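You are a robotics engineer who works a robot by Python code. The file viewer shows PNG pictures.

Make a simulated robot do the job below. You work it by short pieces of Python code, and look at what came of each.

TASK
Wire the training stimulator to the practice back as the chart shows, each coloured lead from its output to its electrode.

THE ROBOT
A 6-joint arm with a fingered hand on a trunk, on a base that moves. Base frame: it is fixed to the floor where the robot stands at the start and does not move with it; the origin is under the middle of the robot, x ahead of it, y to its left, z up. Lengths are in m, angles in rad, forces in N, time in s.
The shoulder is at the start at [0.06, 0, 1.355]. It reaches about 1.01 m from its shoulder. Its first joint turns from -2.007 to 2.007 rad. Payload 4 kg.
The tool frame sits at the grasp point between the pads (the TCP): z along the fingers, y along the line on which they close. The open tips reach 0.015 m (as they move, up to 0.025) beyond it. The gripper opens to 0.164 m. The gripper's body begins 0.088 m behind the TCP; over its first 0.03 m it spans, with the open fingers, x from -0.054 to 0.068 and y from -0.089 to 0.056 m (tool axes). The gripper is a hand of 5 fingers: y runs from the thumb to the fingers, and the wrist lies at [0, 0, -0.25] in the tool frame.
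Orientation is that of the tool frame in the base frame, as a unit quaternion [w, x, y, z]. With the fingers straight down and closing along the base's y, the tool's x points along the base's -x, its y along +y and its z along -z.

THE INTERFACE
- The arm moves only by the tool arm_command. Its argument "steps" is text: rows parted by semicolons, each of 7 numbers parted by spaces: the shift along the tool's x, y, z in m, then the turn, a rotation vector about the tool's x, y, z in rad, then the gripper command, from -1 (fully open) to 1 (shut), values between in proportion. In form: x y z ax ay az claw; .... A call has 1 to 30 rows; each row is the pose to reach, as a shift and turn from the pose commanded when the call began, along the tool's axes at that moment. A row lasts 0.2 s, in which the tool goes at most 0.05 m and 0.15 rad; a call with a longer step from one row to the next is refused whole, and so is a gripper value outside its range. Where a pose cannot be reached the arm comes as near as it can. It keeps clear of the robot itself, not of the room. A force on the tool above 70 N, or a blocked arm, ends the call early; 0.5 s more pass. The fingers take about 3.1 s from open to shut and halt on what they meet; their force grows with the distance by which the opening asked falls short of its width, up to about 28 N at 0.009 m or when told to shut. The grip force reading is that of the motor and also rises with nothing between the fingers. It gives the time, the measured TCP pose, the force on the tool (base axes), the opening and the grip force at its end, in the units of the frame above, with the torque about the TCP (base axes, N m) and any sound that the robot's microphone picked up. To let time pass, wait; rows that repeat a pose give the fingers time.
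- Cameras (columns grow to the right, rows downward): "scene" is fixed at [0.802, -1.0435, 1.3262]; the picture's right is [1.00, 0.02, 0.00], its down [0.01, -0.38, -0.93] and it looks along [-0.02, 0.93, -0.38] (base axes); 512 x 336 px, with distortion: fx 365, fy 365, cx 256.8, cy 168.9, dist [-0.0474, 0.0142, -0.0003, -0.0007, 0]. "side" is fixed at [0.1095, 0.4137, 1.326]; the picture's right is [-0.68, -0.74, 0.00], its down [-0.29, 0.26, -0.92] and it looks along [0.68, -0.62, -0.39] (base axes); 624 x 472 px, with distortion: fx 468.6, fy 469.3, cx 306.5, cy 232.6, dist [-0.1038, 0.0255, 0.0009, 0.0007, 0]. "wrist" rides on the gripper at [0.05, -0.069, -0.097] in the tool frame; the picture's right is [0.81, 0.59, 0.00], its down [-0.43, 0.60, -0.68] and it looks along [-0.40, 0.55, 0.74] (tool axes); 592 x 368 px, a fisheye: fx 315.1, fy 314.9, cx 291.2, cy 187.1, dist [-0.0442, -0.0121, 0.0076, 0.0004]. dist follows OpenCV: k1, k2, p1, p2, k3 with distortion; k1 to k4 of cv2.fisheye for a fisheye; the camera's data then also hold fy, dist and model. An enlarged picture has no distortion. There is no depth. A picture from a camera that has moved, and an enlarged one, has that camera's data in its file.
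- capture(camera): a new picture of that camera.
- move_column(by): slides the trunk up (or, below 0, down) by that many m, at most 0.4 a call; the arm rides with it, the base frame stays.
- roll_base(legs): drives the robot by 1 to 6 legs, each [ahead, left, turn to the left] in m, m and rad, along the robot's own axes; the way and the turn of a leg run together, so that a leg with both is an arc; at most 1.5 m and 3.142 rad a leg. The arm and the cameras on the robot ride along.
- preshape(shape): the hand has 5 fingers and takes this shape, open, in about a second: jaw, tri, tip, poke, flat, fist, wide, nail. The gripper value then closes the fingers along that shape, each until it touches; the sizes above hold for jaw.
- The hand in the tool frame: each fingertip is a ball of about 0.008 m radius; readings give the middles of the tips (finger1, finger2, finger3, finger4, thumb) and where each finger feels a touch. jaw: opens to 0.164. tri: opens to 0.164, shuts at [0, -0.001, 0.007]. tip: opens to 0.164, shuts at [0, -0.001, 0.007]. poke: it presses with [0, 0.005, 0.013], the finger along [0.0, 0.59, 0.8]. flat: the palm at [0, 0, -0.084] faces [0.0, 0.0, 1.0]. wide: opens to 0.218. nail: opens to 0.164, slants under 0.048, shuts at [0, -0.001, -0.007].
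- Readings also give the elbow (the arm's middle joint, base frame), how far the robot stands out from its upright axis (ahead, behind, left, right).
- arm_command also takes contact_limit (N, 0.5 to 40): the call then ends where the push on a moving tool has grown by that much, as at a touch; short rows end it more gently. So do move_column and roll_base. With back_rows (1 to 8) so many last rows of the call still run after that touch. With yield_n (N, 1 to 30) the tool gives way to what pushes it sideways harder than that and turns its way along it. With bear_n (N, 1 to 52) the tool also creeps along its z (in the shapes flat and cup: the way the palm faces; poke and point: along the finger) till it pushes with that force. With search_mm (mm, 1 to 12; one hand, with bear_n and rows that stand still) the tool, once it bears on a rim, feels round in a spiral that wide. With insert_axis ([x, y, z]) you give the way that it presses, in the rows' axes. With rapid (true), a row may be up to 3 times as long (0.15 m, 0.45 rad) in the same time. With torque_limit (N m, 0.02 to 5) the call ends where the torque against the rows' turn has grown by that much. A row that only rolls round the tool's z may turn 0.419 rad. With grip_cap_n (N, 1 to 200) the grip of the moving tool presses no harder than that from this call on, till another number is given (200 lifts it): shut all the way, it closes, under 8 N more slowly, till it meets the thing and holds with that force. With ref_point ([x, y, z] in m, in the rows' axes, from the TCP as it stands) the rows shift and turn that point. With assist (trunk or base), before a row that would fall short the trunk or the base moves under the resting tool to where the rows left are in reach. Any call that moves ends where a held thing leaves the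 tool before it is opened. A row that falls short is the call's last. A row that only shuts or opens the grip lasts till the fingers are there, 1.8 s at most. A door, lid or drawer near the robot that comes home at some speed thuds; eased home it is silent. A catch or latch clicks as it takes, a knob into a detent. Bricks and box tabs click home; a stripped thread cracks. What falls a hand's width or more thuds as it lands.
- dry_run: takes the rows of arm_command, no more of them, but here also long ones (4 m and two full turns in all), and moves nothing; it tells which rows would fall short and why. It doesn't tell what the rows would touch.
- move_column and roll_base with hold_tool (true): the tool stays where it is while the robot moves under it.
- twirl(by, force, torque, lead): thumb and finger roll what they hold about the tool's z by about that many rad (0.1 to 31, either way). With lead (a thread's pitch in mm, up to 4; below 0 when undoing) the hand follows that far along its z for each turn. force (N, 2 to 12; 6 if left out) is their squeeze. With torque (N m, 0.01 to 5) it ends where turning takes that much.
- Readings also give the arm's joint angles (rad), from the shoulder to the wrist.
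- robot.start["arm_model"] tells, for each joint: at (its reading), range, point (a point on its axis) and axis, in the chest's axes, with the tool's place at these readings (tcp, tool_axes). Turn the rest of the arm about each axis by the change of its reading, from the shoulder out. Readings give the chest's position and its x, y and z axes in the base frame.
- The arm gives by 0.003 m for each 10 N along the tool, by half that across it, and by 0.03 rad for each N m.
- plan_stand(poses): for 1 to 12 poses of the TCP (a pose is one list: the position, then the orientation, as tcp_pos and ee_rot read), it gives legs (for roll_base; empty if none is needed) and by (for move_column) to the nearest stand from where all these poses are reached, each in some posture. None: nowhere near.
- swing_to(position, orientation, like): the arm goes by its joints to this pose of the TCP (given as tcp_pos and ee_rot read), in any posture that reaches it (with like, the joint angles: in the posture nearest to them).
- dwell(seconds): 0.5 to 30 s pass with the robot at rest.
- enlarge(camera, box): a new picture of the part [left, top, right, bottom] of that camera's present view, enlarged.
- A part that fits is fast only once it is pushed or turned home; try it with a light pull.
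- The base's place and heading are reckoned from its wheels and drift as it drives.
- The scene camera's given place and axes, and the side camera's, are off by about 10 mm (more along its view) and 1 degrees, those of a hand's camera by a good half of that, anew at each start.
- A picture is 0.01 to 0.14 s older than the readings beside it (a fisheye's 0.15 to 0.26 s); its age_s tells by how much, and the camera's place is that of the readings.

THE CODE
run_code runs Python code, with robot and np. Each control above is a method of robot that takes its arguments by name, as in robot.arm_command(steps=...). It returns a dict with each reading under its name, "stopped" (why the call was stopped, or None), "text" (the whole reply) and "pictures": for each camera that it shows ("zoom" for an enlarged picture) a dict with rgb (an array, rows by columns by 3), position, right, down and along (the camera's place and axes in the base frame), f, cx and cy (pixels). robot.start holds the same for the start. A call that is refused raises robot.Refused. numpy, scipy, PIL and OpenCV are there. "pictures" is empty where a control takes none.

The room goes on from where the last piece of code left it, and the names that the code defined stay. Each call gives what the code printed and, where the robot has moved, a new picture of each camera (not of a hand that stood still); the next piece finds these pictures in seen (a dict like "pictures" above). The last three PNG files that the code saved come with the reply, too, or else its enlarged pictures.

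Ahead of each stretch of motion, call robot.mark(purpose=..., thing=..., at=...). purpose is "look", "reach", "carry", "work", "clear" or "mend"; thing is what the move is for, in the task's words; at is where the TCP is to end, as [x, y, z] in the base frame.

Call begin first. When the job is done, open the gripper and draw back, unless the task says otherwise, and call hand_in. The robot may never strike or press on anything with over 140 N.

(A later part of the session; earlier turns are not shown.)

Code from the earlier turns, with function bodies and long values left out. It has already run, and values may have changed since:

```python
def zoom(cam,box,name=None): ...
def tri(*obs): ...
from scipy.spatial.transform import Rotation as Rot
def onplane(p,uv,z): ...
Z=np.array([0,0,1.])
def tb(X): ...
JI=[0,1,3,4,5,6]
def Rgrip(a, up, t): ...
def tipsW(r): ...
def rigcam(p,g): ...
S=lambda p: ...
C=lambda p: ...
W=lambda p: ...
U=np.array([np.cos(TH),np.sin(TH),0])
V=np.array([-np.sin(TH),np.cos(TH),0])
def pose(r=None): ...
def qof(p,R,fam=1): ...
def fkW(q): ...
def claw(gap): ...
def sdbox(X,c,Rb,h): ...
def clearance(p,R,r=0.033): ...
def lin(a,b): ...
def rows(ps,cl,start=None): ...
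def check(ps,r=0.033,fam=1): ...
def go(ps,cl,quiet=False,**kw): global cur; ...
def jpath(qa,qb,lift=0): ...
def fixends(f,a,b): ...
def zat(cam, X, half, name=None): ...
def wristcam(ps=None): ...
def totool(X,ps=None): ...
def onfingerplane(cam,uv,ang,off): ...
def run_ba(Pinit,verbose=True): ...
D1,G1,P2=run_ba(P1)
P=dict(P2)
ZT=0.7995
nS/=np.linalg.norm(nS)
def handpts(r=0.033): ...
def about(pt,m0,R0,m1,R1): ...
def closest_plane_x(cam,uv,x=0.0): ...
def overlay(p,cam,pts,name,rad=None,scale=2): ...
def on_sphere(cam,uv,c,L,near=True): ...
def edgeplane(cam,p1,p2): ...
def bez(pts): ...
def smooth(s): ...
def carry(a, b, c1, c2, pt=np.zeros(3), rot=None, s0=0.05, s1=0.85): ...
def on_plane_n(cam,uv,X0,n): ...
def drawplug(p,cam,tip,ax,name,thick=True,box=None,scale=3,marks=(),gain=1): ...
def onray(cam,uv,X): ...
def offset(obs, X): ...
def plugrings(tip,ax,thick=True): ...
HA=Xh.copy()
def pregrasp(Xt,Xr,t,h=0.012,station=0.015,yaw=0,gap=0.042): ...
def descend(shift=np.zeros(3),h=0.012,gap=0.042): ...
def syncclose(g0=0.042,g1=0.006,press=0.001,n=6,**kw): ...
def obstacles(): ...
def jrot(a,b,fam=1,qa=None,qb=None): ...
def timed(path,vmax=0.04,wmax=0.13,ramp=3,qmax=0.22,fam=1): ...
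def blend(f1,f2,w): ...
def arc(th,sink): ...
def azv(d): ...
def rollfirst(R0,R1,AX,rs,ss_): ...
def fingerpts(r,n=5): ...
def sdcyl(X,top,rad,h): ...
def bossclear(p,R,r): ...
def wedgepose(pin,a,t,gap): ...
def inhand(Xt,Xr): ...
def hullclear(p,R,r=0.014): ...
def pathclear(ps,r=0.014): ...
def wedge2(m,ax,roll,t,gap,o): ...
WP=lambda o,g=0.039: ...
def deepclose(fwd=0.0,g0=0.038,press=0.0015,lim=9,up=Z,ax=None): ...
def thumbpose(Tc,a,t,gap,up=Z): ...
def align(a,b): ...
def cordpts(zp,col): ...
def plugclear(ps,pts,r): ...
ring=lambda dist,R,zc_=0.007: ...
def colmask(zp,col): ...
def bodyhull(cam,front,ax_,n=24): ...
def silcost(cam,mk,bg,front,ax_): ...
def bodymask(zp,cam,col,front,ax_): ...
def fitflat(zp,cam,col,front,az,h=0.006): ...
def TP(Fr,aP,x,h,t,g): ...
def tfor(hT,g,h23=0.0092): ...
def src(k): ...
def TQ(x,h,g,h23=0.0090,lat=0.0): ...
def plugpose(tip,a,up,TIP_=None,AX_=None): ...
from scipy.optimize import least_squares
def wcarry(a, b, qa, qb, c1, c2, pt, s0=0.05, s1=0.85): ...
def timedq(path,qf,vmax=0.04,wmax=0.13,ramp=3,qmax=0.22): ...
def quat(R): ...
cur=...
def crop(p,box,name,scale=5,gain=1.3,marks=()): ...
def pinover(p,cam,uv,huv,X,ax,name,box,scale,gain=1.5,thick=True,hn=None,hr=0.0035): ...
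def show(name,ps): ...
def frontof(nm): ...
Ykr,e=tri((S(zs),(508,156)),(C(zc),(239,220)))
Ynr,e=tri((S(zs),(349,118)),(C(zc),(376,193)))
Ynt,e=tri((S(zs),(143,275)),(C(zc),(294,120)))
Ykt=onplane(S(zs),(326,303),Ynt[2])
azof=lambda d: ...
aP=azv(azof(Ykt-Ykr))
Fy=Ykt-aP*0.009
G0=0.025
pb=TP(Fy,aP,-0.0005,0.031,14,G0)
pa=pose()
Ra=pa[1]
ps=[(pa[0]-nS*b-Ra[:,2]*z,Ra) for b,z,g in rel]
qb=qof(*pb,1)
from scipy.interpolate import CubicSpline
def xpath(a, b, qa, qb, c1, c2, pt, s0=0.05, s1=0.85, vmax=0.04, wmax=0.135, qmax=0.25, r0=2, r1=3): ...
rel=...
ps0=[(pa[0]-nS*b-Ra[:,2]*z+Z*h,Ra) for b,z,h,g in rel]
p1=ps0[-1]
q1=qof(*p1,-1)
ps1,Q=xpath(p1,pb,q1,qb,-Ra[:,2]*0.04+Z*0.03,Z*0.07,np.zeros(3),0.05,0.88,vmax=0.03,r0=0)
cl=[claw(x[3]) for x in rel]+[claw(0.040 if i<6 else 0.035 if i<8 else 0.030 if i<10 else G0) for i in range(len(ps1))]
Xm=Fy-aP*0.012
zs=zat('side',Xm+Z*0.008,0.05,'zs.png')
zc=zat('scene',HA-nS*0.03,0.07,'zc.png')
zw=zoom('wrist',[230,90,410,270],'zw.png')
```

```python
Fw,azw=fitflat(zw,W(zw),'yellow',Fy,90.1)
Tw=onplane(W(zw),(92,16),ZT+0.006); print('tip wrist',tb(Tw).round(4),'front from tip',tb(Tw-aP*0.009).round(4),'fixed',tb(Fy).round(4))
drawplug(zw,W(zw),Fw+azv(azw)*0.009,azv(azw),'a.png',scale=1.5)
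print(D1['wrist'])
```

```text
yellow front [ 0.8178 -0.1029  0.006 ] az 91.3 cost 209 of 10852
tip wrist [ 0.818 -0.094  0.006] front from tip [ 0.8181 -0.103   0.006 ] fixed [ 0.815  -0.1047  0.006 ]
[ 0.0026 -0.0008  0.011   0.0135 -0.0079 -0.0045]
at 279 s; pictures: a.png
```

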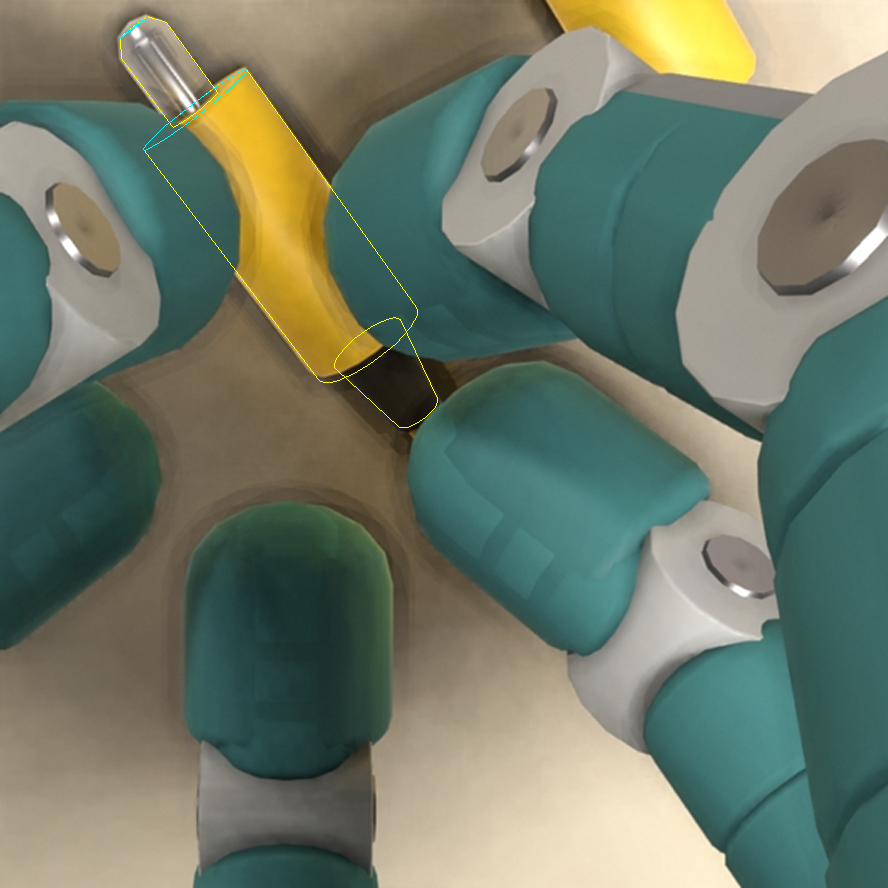

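```python
def tbinv(u,v,h):
    o=tb(np.array([0,0,ZT])); return np.array([0,0,ZT])+U*(u-o[0])+V*(v-o[1])+Z*h
Fk=tbinv(0.8160,-0.1038,0.006); aP=azv(90.6); print(tb(Fk))
def TB(x,h,g=G0,h23=0.0099): return TP(Fk,aP,x,h,min(14,tfor(h,g,h23)),g)
seq=[(-0.0008,0.027),(-0.0004,0.0225),(-0.0003,0.0195),(-0.0003,0.0176),(0.0003,0.0166),(0.002,0.0164),(0.004,0.0163),(0.006,0.0162),(0.008,0.016),(0.009,0.0159)]
ps=[TB(*s) for s in seq]
robot.mark(purpose='reach',thing='yellow lead, thick plug',at=list(map(float,ps[-1][0])))
r=go(ps,claw(G0),contact_limit=7,grip_cap_n=1)
print(np.array([tb(x) for x in tipsW(cur)]).round(4))
Xm=Fk-aP*0.010+Z*0.006
zs=zat('side',Xm,0.05,'zs.png'); zc=zat('scene',Xm,0.05,'zc.png'); zw=zoom('wrist',[230,90,410,270],'zw.png')
```

```text
[ 0.816  -0.1038  0.006 ]
time: 281.4
tcp_pos: [0.8016, 0.1924, 0.8188]
ee_rot: [-0.083, 0.978, 0.191, -0.018]
ft_force: [0.4, 0.1, 0.2]
wrist_torque: [0.02, 0.01, -0.02]
finger_gap: 0.0248
grip_force: 0.0
shape: jaw
fingertips: [[0.0201, -0.0067, 0.0058], [0.0122, 0.0158, 0.0063], [-0.0129, 0.017, 0.0064], [-0.0186, -0.0058, 0.0064], [-0.0001, -0.0211, 0.0068]]
joint angles: [-0.836, 1.363, 0.0, 1.218, 0.323, 0.51, 1.735]
elbow: [0.6519, -0.0325, 1.3894]
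joints allow a turn about the tool's z of: [1.222, -4.712]
trunk travel left (down, up): [-0.883, 0.107]
robot x, y, heading: [0.3492, -0.2908, -0.01]
stands out: [0.525, 0.328, 0.582, 0.308]
chest position: [0.3536, -0.2873, 1.3539]
chest axes: [[1.0, -0.0073, -0.0014], [0.0073, 1.0, -0.0028], [0.0015, 0.0028, 1.0]]
[[ 0.8362 -0.1079  0.0146]
 [ 0.8285 -0.1301  0.0104]
 [ 0.8034 -0.1315  0.0102]
 [ 0.7975 -0.1091  0.014 ]
 [ 0.8159 -0.0937  0.0162]]
at 281 s; pictures: scene, wrist, side, zs.png, zc.png, zw.png
```

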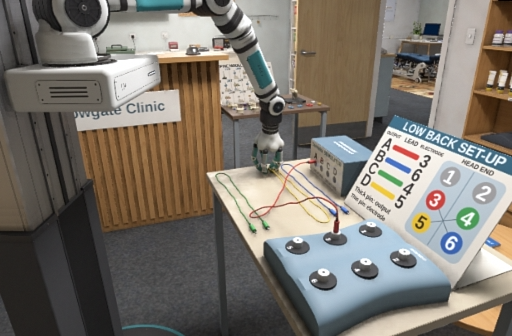

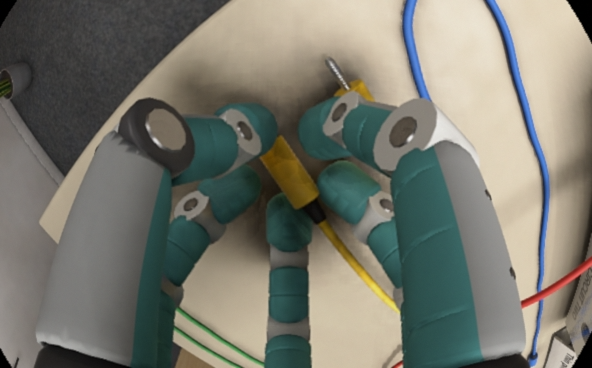

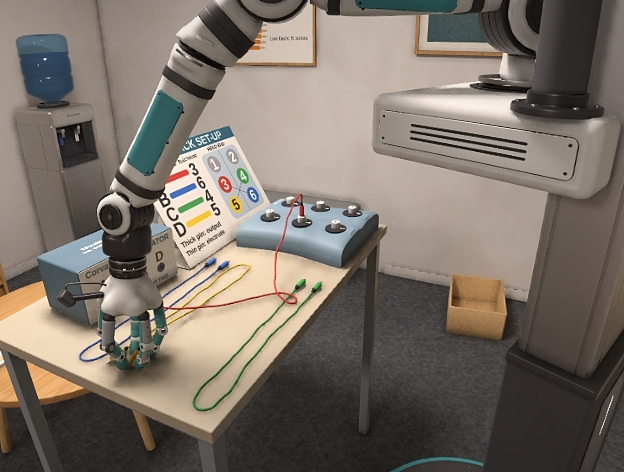

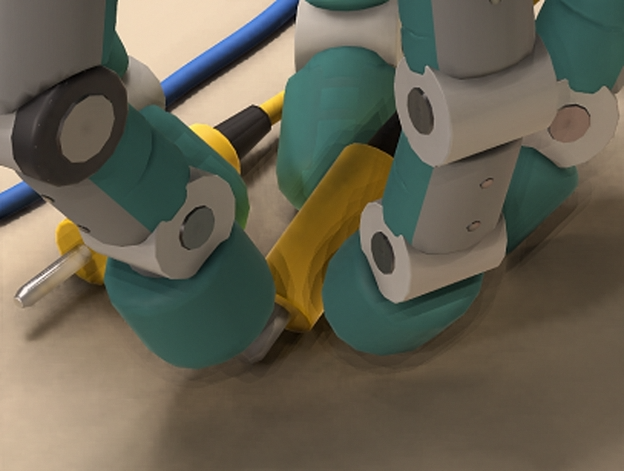

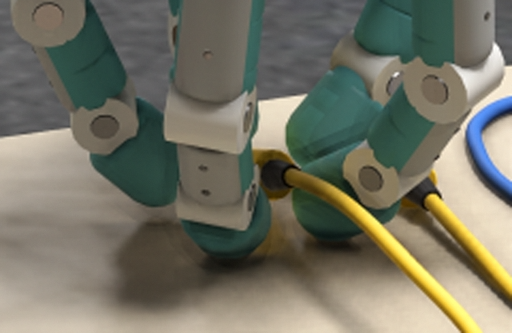

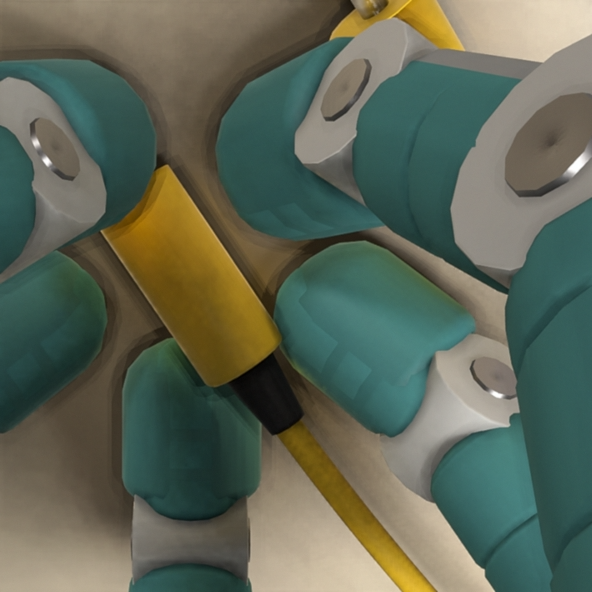

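```python
Xr,e=tri((W(zw),(290,424)),(C(zc),(289,175))); print(tb(Xr).round(4),e)
Xt,e=(onplane(S(zs),(252,357),ZT+0.0025),0); print(tb(Xt).round(4),np.linalg.norm(Xt-Xr))
T_,A_=inhand(Xt,Xr); ax=(Xt-Xr)/np.linalg.norm(Xt-Xr); print('tilt',np.degrees(np.arcsin(-ax[2])),'az',azof(ax))
drawplug(zs,S(zs),Xt,ax,'a.png',scale=1.5,marks=tipsW(cur))
drawplug(zw,W(zw),Xt,ax,'b.png',scale=1.5,marks=tipsW(cur))
```

```text
[ 0.8172 -0.1369  0.0178] [0.0006753095629103248, 0.0006753095629104554]
[ 0.813  -0.0959  0.0025] 0.0440069914644228
len 0.044 TIP [-0.003  -0.0167  0.0199] AX [-0.085 -0.861  0.501] t 30.2
f1 from tip 17.7  lateral 21.6  above 7.2  dist 22.8
f2 from tip 36.1  lateral 12.1  above -4.6  dist 13.0
f3 from tip 35.0  lateral -12.9  above -5.3  dist 14.0
f4 from tip 14.8  lateral -16.9  above 6.2  dist 18.0
th from tip 3.0  lateral 2.6  above 13.6  dist 13.8
tilt 20.367394150608536 az 95.84367091048173
at 281 s; pictures: a.png, b.png
```

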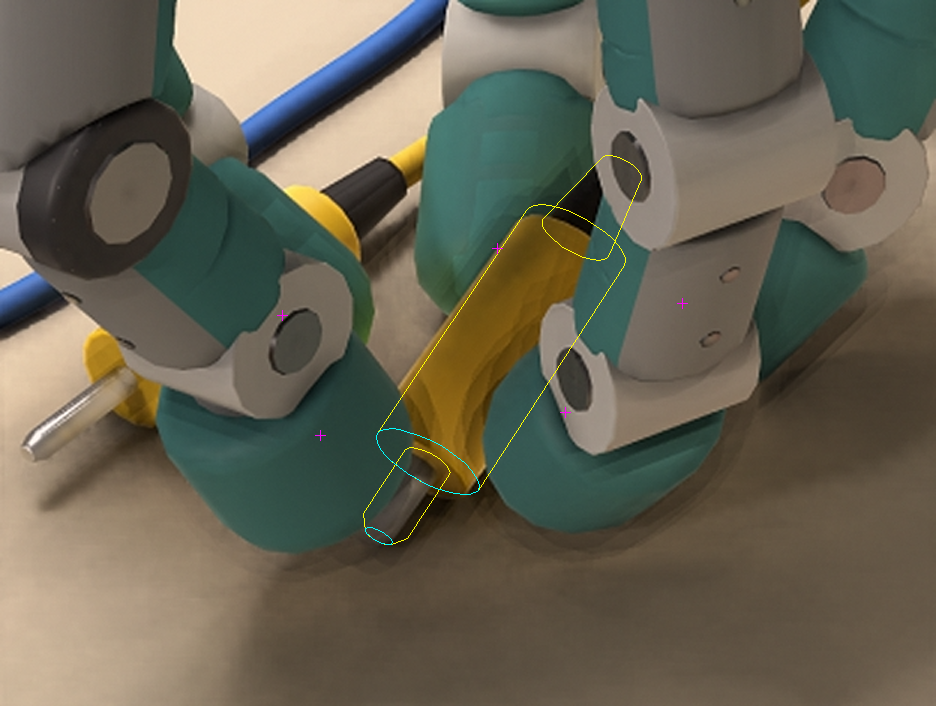

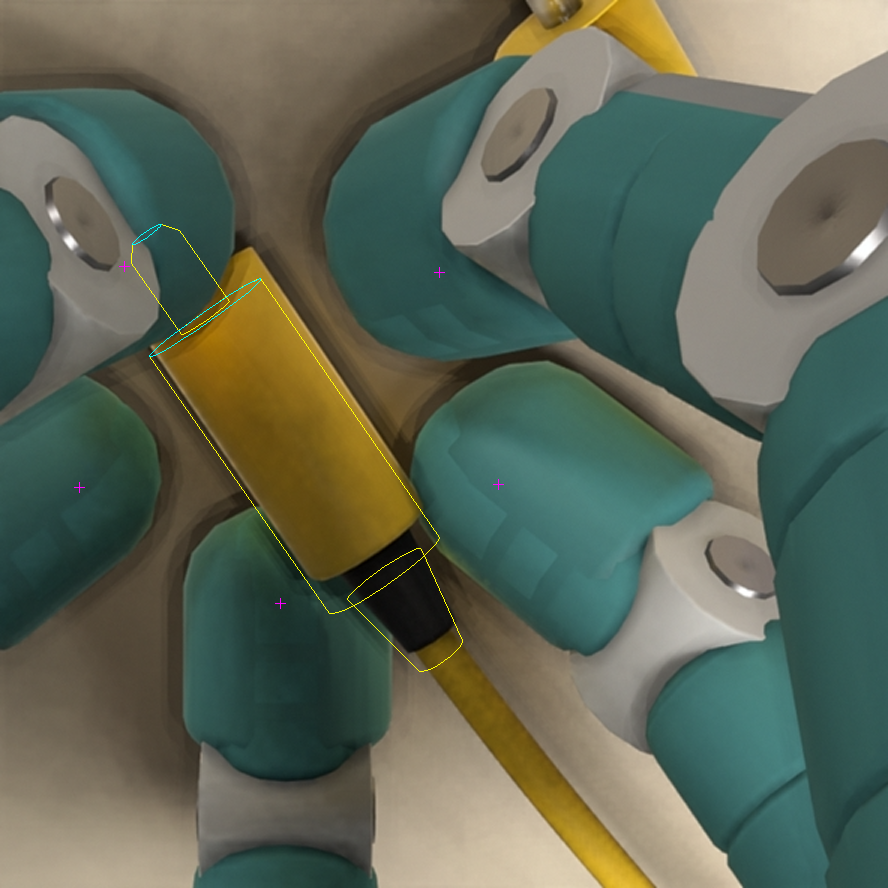

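```python
p_,R_=pose(); PV2=np.array([0,0.0165,0.005]); m0=p_+R_@PV2
ps=[]
for t,z,x,az in ((12,0,0.0005,91),(18,0.0002,0.001,92),(24,0.0004,0.0015,93),(29,0.0007,0.0018,93.6)):
    R=Rgrip(azv(az),Z,np.radians(t)); ps.append((m0+Z*z+aP*x-R@PV2,R))
print(pathclear(ps,0.0205))
r=go(ps,claw(G0),contact_limit=4.0)
print(np.array([tb(x) for x in tipsW(cur)]).round(4))
zs=zat('side',Xm,0.05,'zs.png'); zc=zat('scene',Xm,0.05,'zc.png'); zw=zoom('wrist',[230,90,410,270],'zw.png')
```

```text
{'table': 0.0025}
time: 282.7
tcp_pos: [0.8011, 0.1925, 0.8234]
ee_rot: [-0.241, 0.946, 0.211, -0.052]
ft_force: [0.3, 0.3, 0.0]
wrist_torque: [0.01, 0.01, 0.0]
finger_gap: 0.0261
grip_force: 0.2
shape: jaw
fingertips: [[0.0201, -0.0067, 0.0058], [0.0118, 0.0163, 0.0073], [-0.0129, 0.017, 0.0064], [-0.0186, -0.0058, 0.0064], [-0.0001, -0.0211, 0.0068]]
joint angles: [-0.712, 1.375, 0.0, 1.283, 1.009, 0.578, 0.946]
elbow: [0.6803, -0.065, 1.3828]
joints allow a turn about the tool's z of: [1.92, -3.84]
trunk travel left (down, up): [-0.883, 0.107]
robot x, y, heading: [0.3492, -0.2908, -0.01]
stands out: [0.552, 0.328, 0.541, 0.308]
chest position: [0.3535, -0.2885, 1.3541]
chest axes: [[1.0, -0.0072, -0.0016], [0.0072, 1.0, -0.0025], [0.0017, 0.0025, 1.0]]
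[[ 0.8353 -0.1055  0.0221]
 [ 0.8283 -0.1255  0.0097]
 [ 0.8037 -0.128   0.0101]
 [ 0.7967 -0.1084  0.021 ]
 [ 0.8143 -0.0937  0.028 ]]
at 283 s; pictures: scene, wrist, side, zs.png, zc.png, zw.png
```

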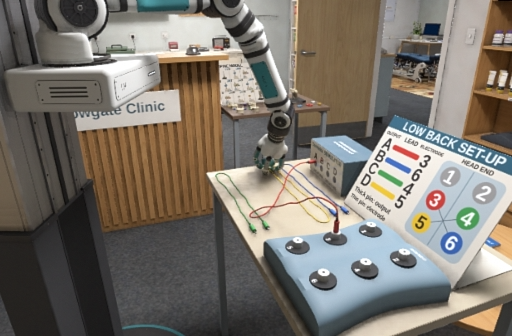

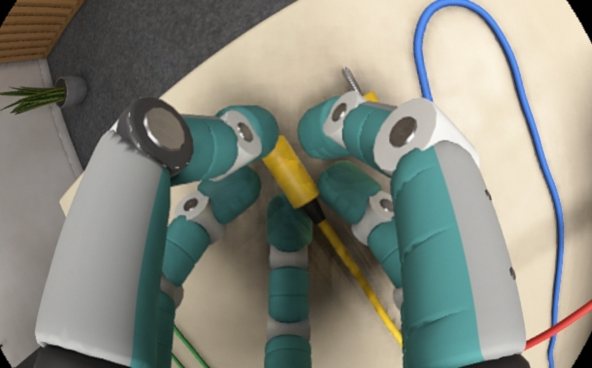

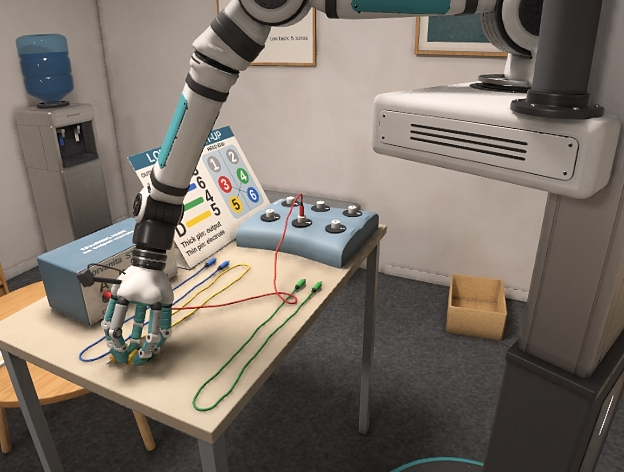

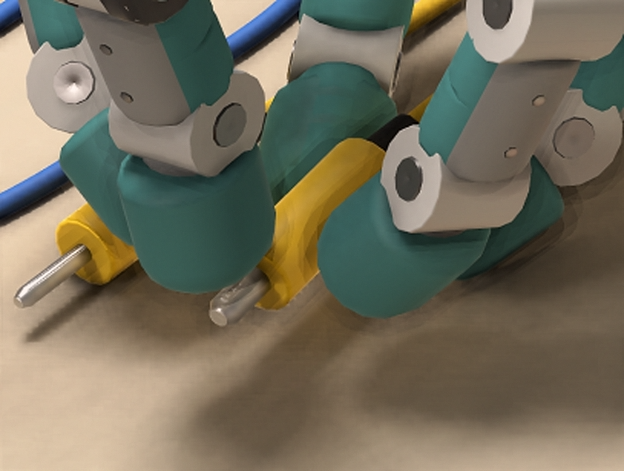

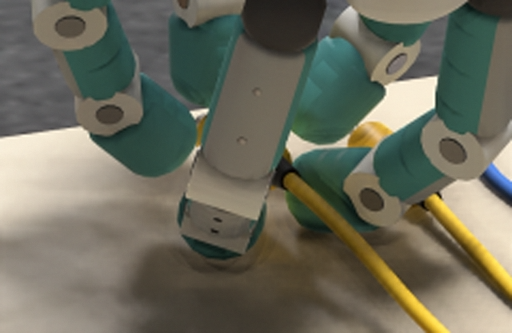

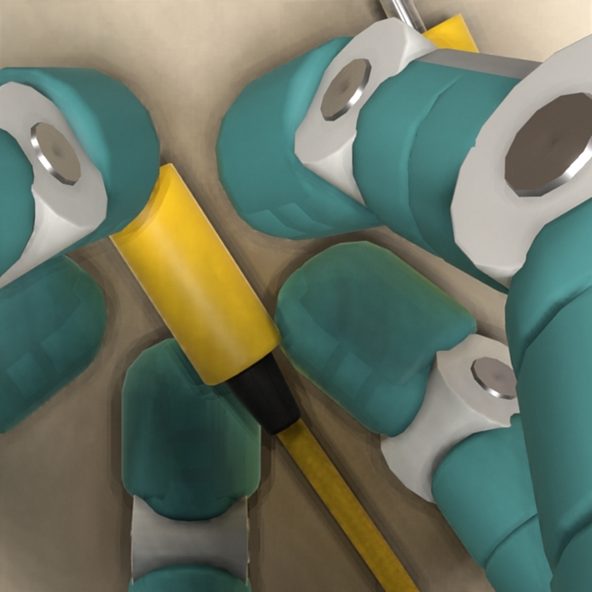

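```python
aP=azv(93.6); p_,R_=pose(); m0=p_+R_@PV2
ps=[]
for t,z in ((33,0.0002),(39,0.0005),(45,0.001),(48.5,0.0016)):
    R=Rgrip(aP,Z,np.radians(t)); ps.append((m0+Z*z-R@PV2,R))
print(pathclear(ps,0.0205))
r=go(ps,claw(G0),contact_limit=3.0)
print(np.array([tb(x) for x in tipsW(cur)]).round(4))
zs=zat('side',Xm,0.05,'zs.png'); zc=zat('scene',Xm,0.05,'zc.png'); zw=zoom('wrist',[230,90,410,270],'zw.png')
```

```text
{'table': 0.0029}
time: 284.0
tcp_pos: [0.8041, 0.1883, 0.8294]
ee_rot: [-0.4, 0.889, 0.202, -0.091]
ft_force: [0.4, -0.2, 0.2]
wrist_torque: [-0.04, 0.02, -0.03]
finger_gap: 0.0261
grip_force: 0.1
shape: jaw
fingertips: [[0.0201, -0.0067, 0.0058], [0.0118, 0.0163, 0.0073], [-0.0129, 0.017, 0.0064], [-0.0186, -0.0058, 0.0064], [0.0003, -0.0213, 0.0065]]
joint angles: [-0.586, 1.489, 0.0, 1.206, 1.314, 0.876, 0.588]
elbow: [0.71, -0.0941, 1.3451]
joints allow a turn about the tool's z of: [2.269, -3.491]
trunk travel left (down, up): [-0.883, 0.107]
robot x, y, heading: [0.3492, -0.2908, -0.01]
stands out: [0.596, 0.328, 0.514, 0.308]
chest position: [0.3538, -0.2888, 1.3541]
chest axes: [[1.0, -0.0072, -0.0018], [0.0072, 1.0, -0.0022], [0.0018, 0.0022, 1.0]]
[[ 0.8365 -0.1102  0.0311]
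 [ 0.8292 -0.1249  0.0129]
 [ 0.8046 -0.1278  0.0129]
 [ 0.7979 -0.1131  0.03  ]
 [ 0.816  -0.1014  0.0415]]
at 284 s; pictures: scene, wrist, side, zs.png, zc.png, zw.png
```

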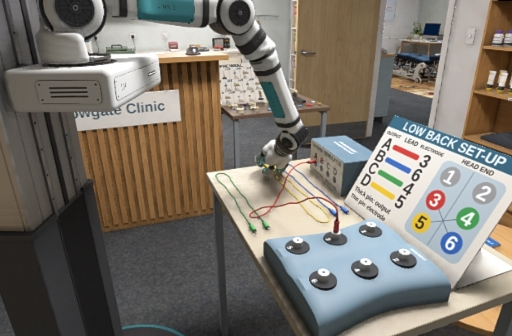

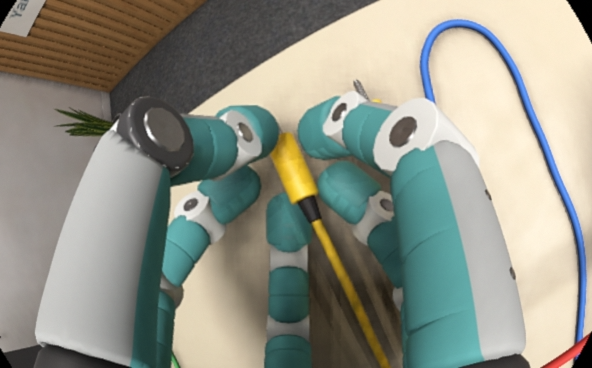

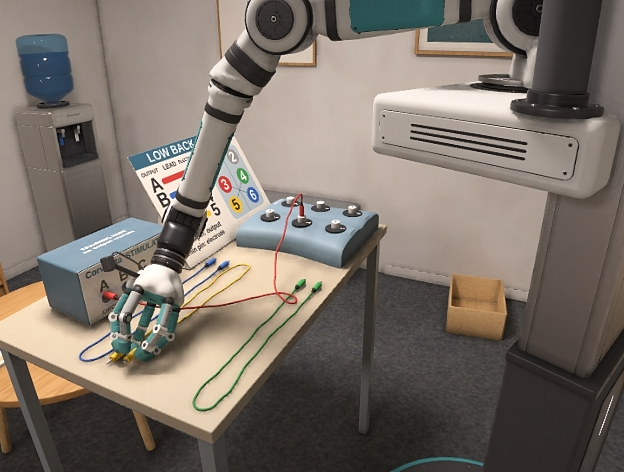

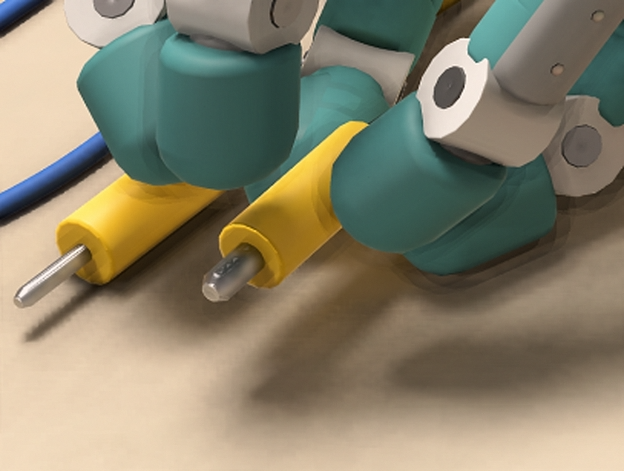

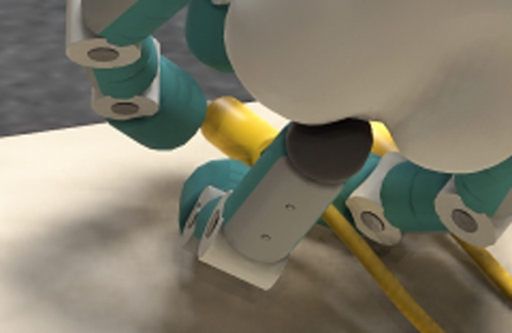

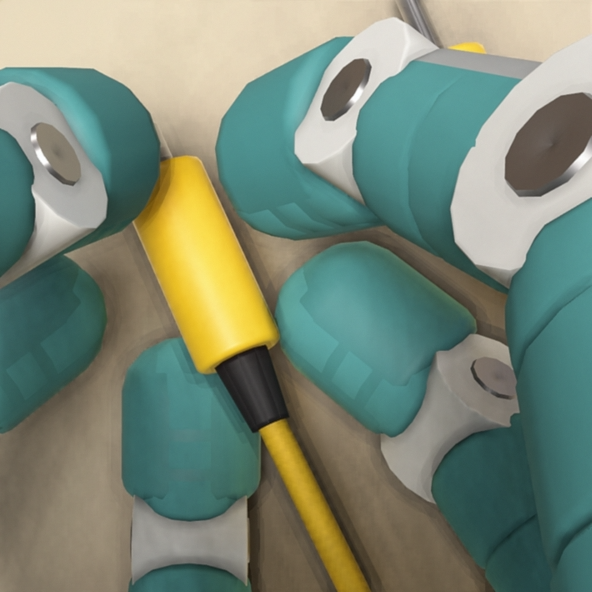

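```python
Xf,e=tri((S(zs),(247,256)),(C(zc),(225,120))); print(tb(Xf).round(4),e)
Xf2,e=tri((S(zs),(247,256)),(W(zw),(166,177))); print(tb(Xf2).round(4),e)
for X in (Xf,Xf2):
    Xr=on_sphere(W(zw),(274,424),X,0.0375,False); Xr_=on_sphere(W(zw),(274,424),X,0.0375,True); print(tb(Xr).round(4),tb(Xr_).round(4))
Xt=on_sphere(S(zs),(211,292),Xf,0.009,True); print(tb(Xt).round(4))
for tl in (0,-4):
    ax=azv(95)*np.cos(np.radians(tl))-Z*np.sin(np.radians(tl)); inhand(Xf+ax*0.009,Xf-ax*0.0375)
drawplug(zs,S(zs),Xf+ax*0.009,ax,'a.png',scale=1.5,marks=tipsW(cur))
drawplug(zw,W(zw),Xf+ax*0.009,ax,'b.png',scale=1.5,marks=tipsW(cur))
drawplug(zc,C(zc),Xf+ax*0.009,ax,'c.png',scale=1.5,marks=tipsW(cur))
```

```text
[ 0.8145 -0.1     0.0184] [0.0001336092867388429, 0.00013360928673866035]
[ 0.8156 -0.0991  0.0184] [0.0012514657108182608, 0.0012514657108182751]
[ 0.8134 -0.1348  0.0045] [ 0.8223 -0.1358  0.0261]
[ 0.8145 -0.1349  0.0072] [ 0.8215 -0.1357  0.0241]
[ 0.8131 -0.0911  0.0186]
len 0.0465 TIP [-0.0012 -0.011   0.0297] AX [-0.017 -0.663  0.748] t 48.5
f1 from tip 21.1  lateral 21.0  above 12.6  dist 24.5
f2 from tip 35.1  lateral 12.4  above -5.6  dist 13.6
f3 from tip 35.8  lateral -12.3  above -5.5  dist 13.5
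f4 from tip 20.6  lateral -17.7  above 11.6  dist 21.2
th from tip 10.6  lateral 1.3  above 23.1  dist 23.1
len 0.0465 TIP [-0.0012 -0.0115  0.0293] AX [-0.017 -0.714  0.7  ] t 44.5
f1 from tip 20.2  lateral 21.0  above 13.4  dist 24.9
f2 from tip 35.4  lateral 12.4  above -3.8  dist 13.0
f3 from tip 36.2  lateral -12.3  above -3.6  dist 12.8
f4 from tip 19.8  lateral -17.7  above 12.4  dist 21.6
th from tip 9.0  lateral 1.4  above 23.1  dist 23.2
at 284 s; pictures: a.png, b.png, c.png
```

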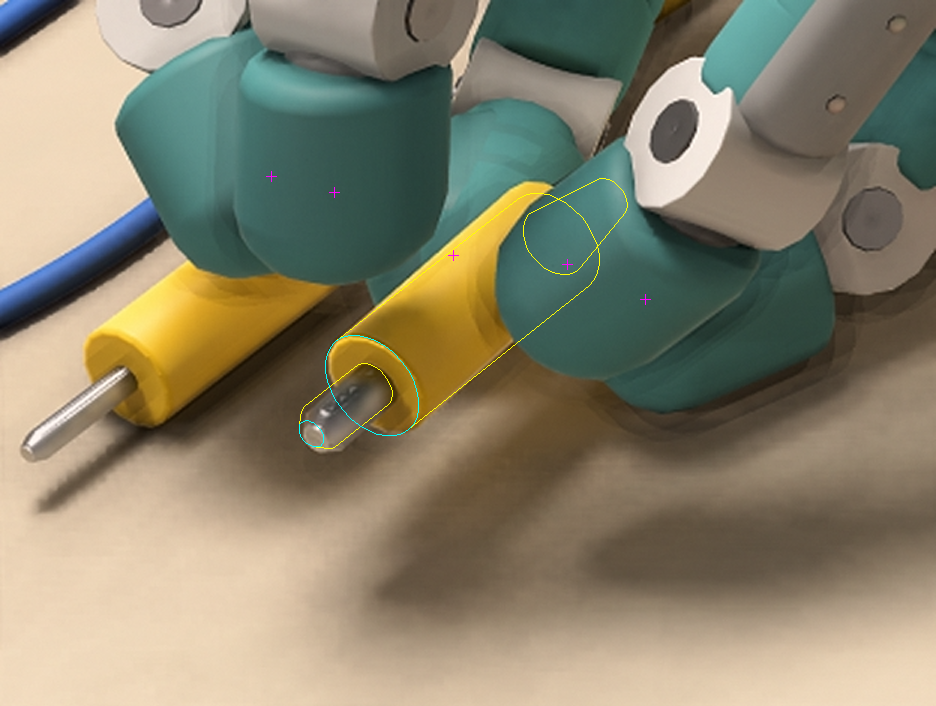

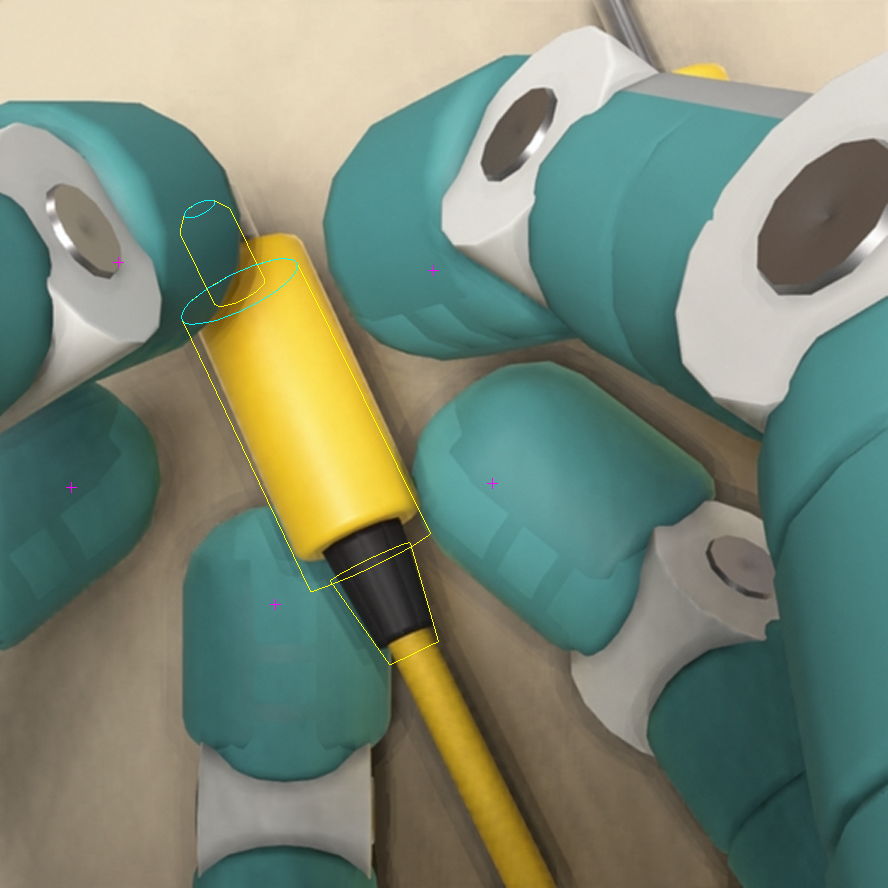

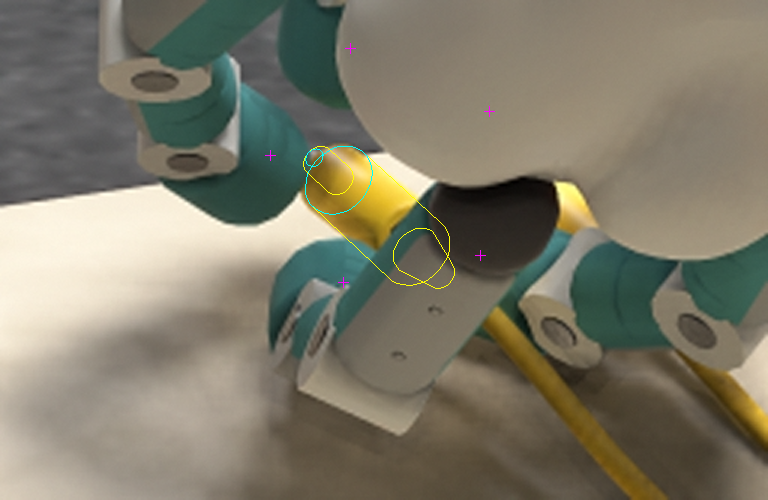

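```python
p_,R_=pose()
robot.mark(purpose='carry',thing='yellow lead, thick pin to output D',at=list(map(float,P['holeD']-nS*0.04)))
hs=(0.0,0.0005,0.0015,0.003,0.006,0.010,0.015,0.02,0.024); gs=(0.021,0.017,0.013,0.009,0.005,0.0,0,0,0)
r=go([(p_+Z*h,R_) for h in hs],[claw(g) for g in gs],grip_cap_n=6)
Xm=pose()[0]+pose()[1]@np.array([0,0,0.012])
zs=zat('side',Xm,0.05,'zs.png'); zc=zat('scene',Xm,0.05,'zc.png'); zw=zoom('wrist',[230,90,410,270],'zw.png')
```

```text
time: 286.8
tcp_pos: [0.804, 0.1888, 0.8536]
ee_rot: [-0.4, 0.889, 0.202, -0.092]
ft_force: [0.1, 0.1, -1.1]
wrist_torque: [-0.03, -0.03, 0.0]
finger_gap: 0.0225
grip_force: 5.4
shape: jaw
fingertips: [[0.0115, -0.0037, 0.0017], [0.011, 0.0108, 0.0046], [-0.0098, 0.0109, 0.0044], [-0.0123, -0.0028, 0.0031], [-0.0001, -0.0135, 0.0037]]
touch: [[0.0076, 0.0005, 0.0037], [0.0057, 0.0071, 0.0026], [-0.0062, 0.0081, 0.0018], [-0.0077, -0.0006, 0.0054], [0.001, -0.0072, 0.007]]
joint angles: [-0.586, 1.419, 0.0, 1.274, 1.312, 0.876, 0.592]
elbow: [0.7065, -0.0971, 1.3701]
joints allow a turn about the tool's z of: [2.269, -3.491]
trunk travel left (down, up): [-0.883, 0.107]
robot x, y, heading: [0.3492, -0.2908, -0.01]
stands out: [0.596, 0.328, 0.509, 0.308]
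chest position: [0.3536, -0.2887, 1.3541]
chest axes: [[1.0, -0.0073, -0.0017], [0.0073, 1.0, -0.0023], [0.0017, 0.0023, 1.0]]
at 287 s; pictures: scene, wrist, side, zs.png, zc.png, zw.png
```

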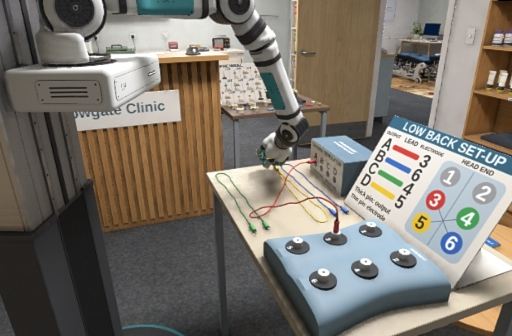

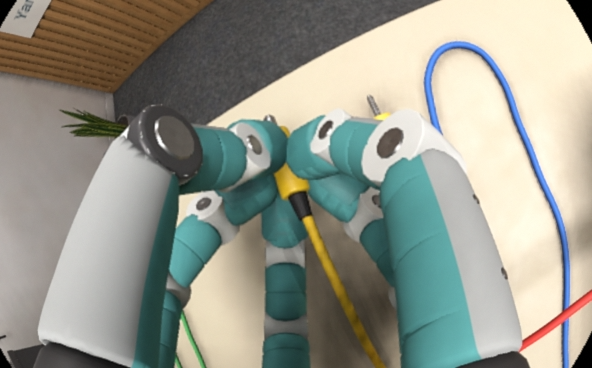

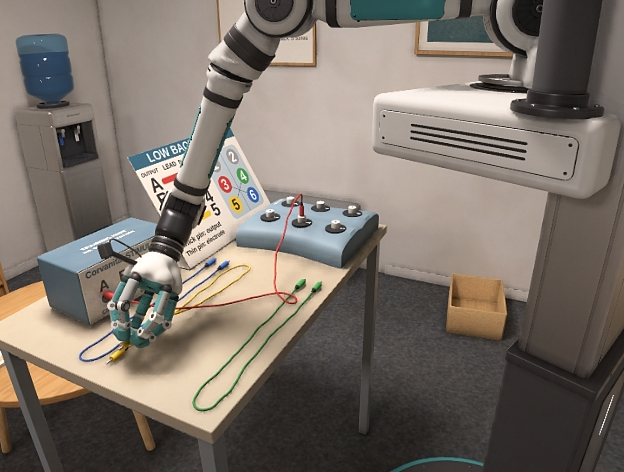

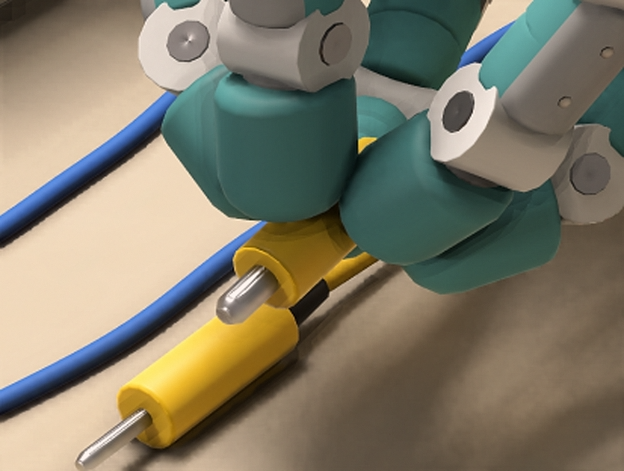

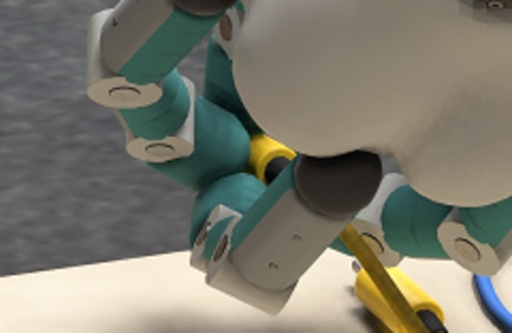

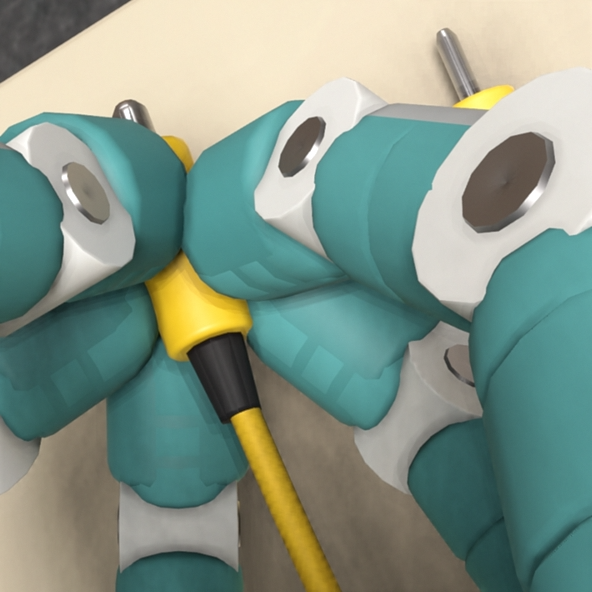

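```python
Xt2,res=tri((S(zs),(226,315)),(W(zw),(127,106))); print(tb(Xt2).round(4),res)
Xb,res=tri((C(zc),(279,168)),(W(zw),(214,340))); print('rear',tb(Xb).round(4),res,np.linalg.norm(Xb-Xt2))
d=(Xt2-Xb)/np.linalg.norm(Xt2-Xb); T_,A_=inhand(Xt2,Xt2-d*0.0465)
TIP=T_-np.array([0.002,0,0]); AXT=A_.copy()
HD=P['holeD']; 
for roll in (0,10,15,20,25,30):
    up=Rot.from_rotvec(nS*np.radians(roll)).apply(Z)
    for sg in (1,-1):
        up=Rot.from_rotvec(nS*np.radians(roll*sg)).apply(Z); pb=plugpose(HD+nS*0.009,nS,up); print(roll*sg,qof(*pb,-1)[JI].round(2),qof(*pb,1)[JI].round(2),hullclear(*pb,0.012))
```

```text
[ 0.8157 -0.0886  0.0462] [0.0016525394657478751, 0.0016525394657478632]
rear [ 0.818  -0.1226  0.0492] [0.0006591806478259911, 0.000659180647825906] 0.03425230342375805
len 0.0465 TIP [ 0.0008 -0.0149  0.0287] AX [ 0.003 -0.595  0.804] t 53.5
f1 from tip 28.3  lateral 10.8  above 7.1  dist 12.9
f2 from tip 34.6  lateral 10.3  above -6.3  dist 12.0
f3 from tip 34.9  lateral -10.5  above -6.2  dist 12.2
f4 from tip 27.8  lateral -13.0  above 5.5  dist 14.2
th from tip 20.9  lateral -0.9  above 13.8  dist 13.8
0 [-0.57  1.33  1.63  0.31 -0.76  3.08] [-0.57  1.33  1.63 -2.83  0.76 -0.06] {'stim': 0.0053}
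0 [-0.57  1.33  1.63  0.31 -0.76  3.08] [-0.57  1.33  1.63 -2.83  0.76 -0.06] {'stim': 0.0053}
10 [-0.51  1.34  1.64  0.09 -0.79 -2.94] [-0.51  1.34  1.64 -3.05  0.79  0.2 ] {'stim': 0.0053}
-10 [-0.62  1.35  1.6   0.53 -0.77  2.81] [-0.62  1.35  1.6  -2.62  0.77 -0.34] {'stim': 0.0053}
15 [-0.48  1.34  1.64 -0.01 -0.81 -2.82] [-0.48  1.34  1.64  3.13  0.81  0.33] {'stim': 0.0053}
-15 [-0.65  1.36  1.58  0.63 -0.79  2.67] [-0.65  1.36  1.58 -2.51  0.79 -0.47] {'stim': 0.0053}
20 [-0.46  1.35  1.64 -0.11 -0.83 -2.7 ] [-0.46  1.35  1.64  3.03  0.83  0.45] {'stim': 0.0053}
-20 [-0.67  1.37  1.55  0.73 -0.81  2.54] [-0.67  1.37  1.55 -2.41  0.81 -0.6 ] {'stim': 0.0053}
25 [-0.43  1.37  1.63 -0.2  -0.86 -2.58] [-0.43  1.37  1.63  2.94  0.86  0.56] {'stim': 0.0053}
-25 [-0.7   1.39  1.52  0.82 -0.83  2.42] [-0.7   1.39  1.52 -2.32  0.83 -0.72] {'stim': 0.0053}
30 [-0.4   1.38  1.62 -0.28 -0.9  -2.47] [-0.4   1.38  1.62  2.86  0.9   0.67] {'stim': 0.0053}
-30 [-0.72  1.41  1.49  0.9  -0.87  2.3 ] [-0.72  1.41  1.49 -2.24  0.87 -0.84] {'stim': 0.0053}
at 287 s; pictures: none, as the robot has not moved
```

```python
TIP=np.array([-0.0005,-0.0165,0.029]); AXT=np.array([0,-np.cos(np.radians(51)),np.sin(np.radians(51))])
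upD=Rot.from_rotvec(nS*np.radians(-15)).apply(Z)
pa=pose(); pb=plugpose(HD-nS*0.022,nS,upD); qa=qof(*pa,1); qb=qof(*pb,-1)
ps,Q=xpath(pa,pb,qa,qb,Z*0.085-U*0.005,-nS*0.085+Z*0.05,TIP,0.03,0.9,vmax=0.03,r0=1)
redpts=np.array([tbinv(*x) for x in [(0.96,-0.204,0.054),(0.93,-0.201,0.054),(0.90,-0.2,0.052),(0.87,-0.21,0.04),(0.84,-0.24,0.02)]])
for (p,R),q in zip(ps,Q): print(tb(p+R@TIP).round(3),'ax',np.round([R@AXT@U,R@AXT@V,R@AXT@Z],2),q[JI].round(2),hullclear(p,R))
print(plugclear(ps,redpts,0.013))
```

```text
[ 0.814 -0.089  0.059] ax [-0.06  1.   -0.07] [-0.59  1.38  1.32  1.3   0.86  0.62] {}
[ 0.814 -0.098  0.073] ax [ 0.01  0.99 -0.16] [-0.61  1.28  1.41  1.26  0.77  0.74] {}
[ 0.816 -0.108  0.082] ax [ 0.09  0.97 -0.24] [-0.62  1.21  1.49  1.23  0.68  0.87] {}
[ 0.818 -0.121  0.089] ax [ 0.17  0.93 -0.32] [-0.64  1.14  1.56  1.19  0.58  0.99] {}
[ 0.82  -0.134  0.093] ax [ 0.25  0.88 -0.4 ] [-0.65  1.09  1.62  1.15  0.49  1.12] {}
[ 0.823 -0.149  0.097] ax [ 0.34  0.82 -0.46] [-0.67  1.05  1.67  1.1   0.39  1.25] {}
[ 0.826 -0.164  0.099] ax [ 0.43  0.75 -0.5 ] [-0.69  1.01  1.72  1.06  0.29  1.39] {}
[ 0.83  -0.18   0.101] ax [ 0.52  0.67 -0.53] [-0.71  0.98  1.76  1.02  0.18  1.53] {}
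[ 0.835 -0.198  0.101] ax [ 0.61  0.59 -0.54] [-0.72  0.97  1.8   0.98  0.07  1.66] {}
[ 0.842 -0.222  0.101] ax [ 0.69  0.49 -0.53] [-0.74  0.96  1.84  0.95 -0.08  1.74] {}
[ 0.848 -0.242  0.099] ax [ 0.78  0.4  -0.49] [-0.75  0.97  1.87  0.91 -0.2   1.89] {}
[ 0.856 -0.262  0.097] ax [ 0.85  0.3  -0.43] [-0.75  1.    1.88  0.86 -0.31  2.05] {}
[ 0.864 -0.281  0.093] ax [ 0.91  0.21 -0.36] [-0.75  1.03  1.89  0.81 -0.43  2.2 ] {}
[ 0.874 -0.3    0.088] ax [ 0.95  0.13 -0.27] [-0.74  1.08  1.88  0.76 -0.54  2.35] {}
[ 0.885 -0.318  0.082] ax [ 0.98  0.05 -0.18] [-0.73  1.14  1.85  0.72 -0.65  2.5 ] {}
[ 0.9   -0.335  0.074] ax [ 1.   -0.03 -0.08] [-0.71  1.21  1.81  0.68 -0.75  2.63] {}
[ 0.915 -0.346  0.065] ax [ 1.   -0.07 -0.03] [-0.69  1.26  1.75  0.66 -0.79  2.69] {}
[ 0.927 -0.35   0.058] ax [ 1.   -0.08 -0.01] [-0.68  1.3   1.7   0.66 -0.79  2.69] {}
[ 0.933 -0.351  0.054] ax [ 1.   -0.08 -0.  ] [-0.68  1.32  1.67  0.66 -0.79  2.69] {}
[0.028, 0.039, 0.051, 0.062, 0.069, 0.074, 0.076, 0.076, 0.077, 0.078, 0.078, 0.076, 0.075, 0.074, 0.074, 0.07, 0.065, 0.064, 0.063]
at 287 s; pictures: none, as the robot has not moved
```

```python
robot.mark(purpose='carry',thing='yellow lead, thick pin to output D',at=list(map(float,pb[0])))
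r=go(ps,1.0,grip_cap_n=8)
Xm=HD-nS*0.02
zs=zat('side',Xm,0.05,'zs.png'); zc=zat('scene',Xm-nS*0.01,0.055,'zc.png'); zw=zoom('wrist',[220,50,400,230],'zw.png')
```

```text
time: 291.0
tcp_pos: [0.9636, 0.0055, 0.8582]
ee_rot: [-0.269, 0.75, -0.492, 0.35]
ft_force: [0.3, -0.2, 0.0]
wrist_torque: [-0.02, 0.0, -0.01]
finger_gap: 0.0222
grip_force: 7.6
shape: jaw
fingertips: [[0.0109, -0.0025, 0.0017], [0.011, 0.0108, 0.0046], [-0.0098, 0.0109, 0.0044], [-0.011, -0.0032, 0.0029], [0.0, -0.0125, 0.0025]]
touch: [[0.0061, -0.001, 0.0041], [0.0052, 0.007, 0.0031], [-0.0061, 0.0065, 0.0018], [-0.0069, -0.0005, 0.0046], [-0.0004, -0.0085, 0.0056]]
joint angles: [-0.679, 1.316, 0.0, 1.676, 0.67, -0.796, 2.695]
elbow: [0.6887, -0.0713, 1.4082]
joints allow a turn about the tool's z of: [0.175, -5.585]
trunk travel left (down, up): [-0.883, 0.107]
robot x, y, heading: [0.3492, -0.2908, -0.01]
stands out: [0.631, 0.328, 0.36, 0.308]
chest position: [0.3534, -0.2887, 1.3541]
chest axes: [[1.0, -0.0073, -0.0016], [0.0073, 1.0, -0.0023], [0.0016, 0.0023, 1.0]]
at 291 s; pictures: scene, wrist, side, zs.png, zc.png, zw.png
```

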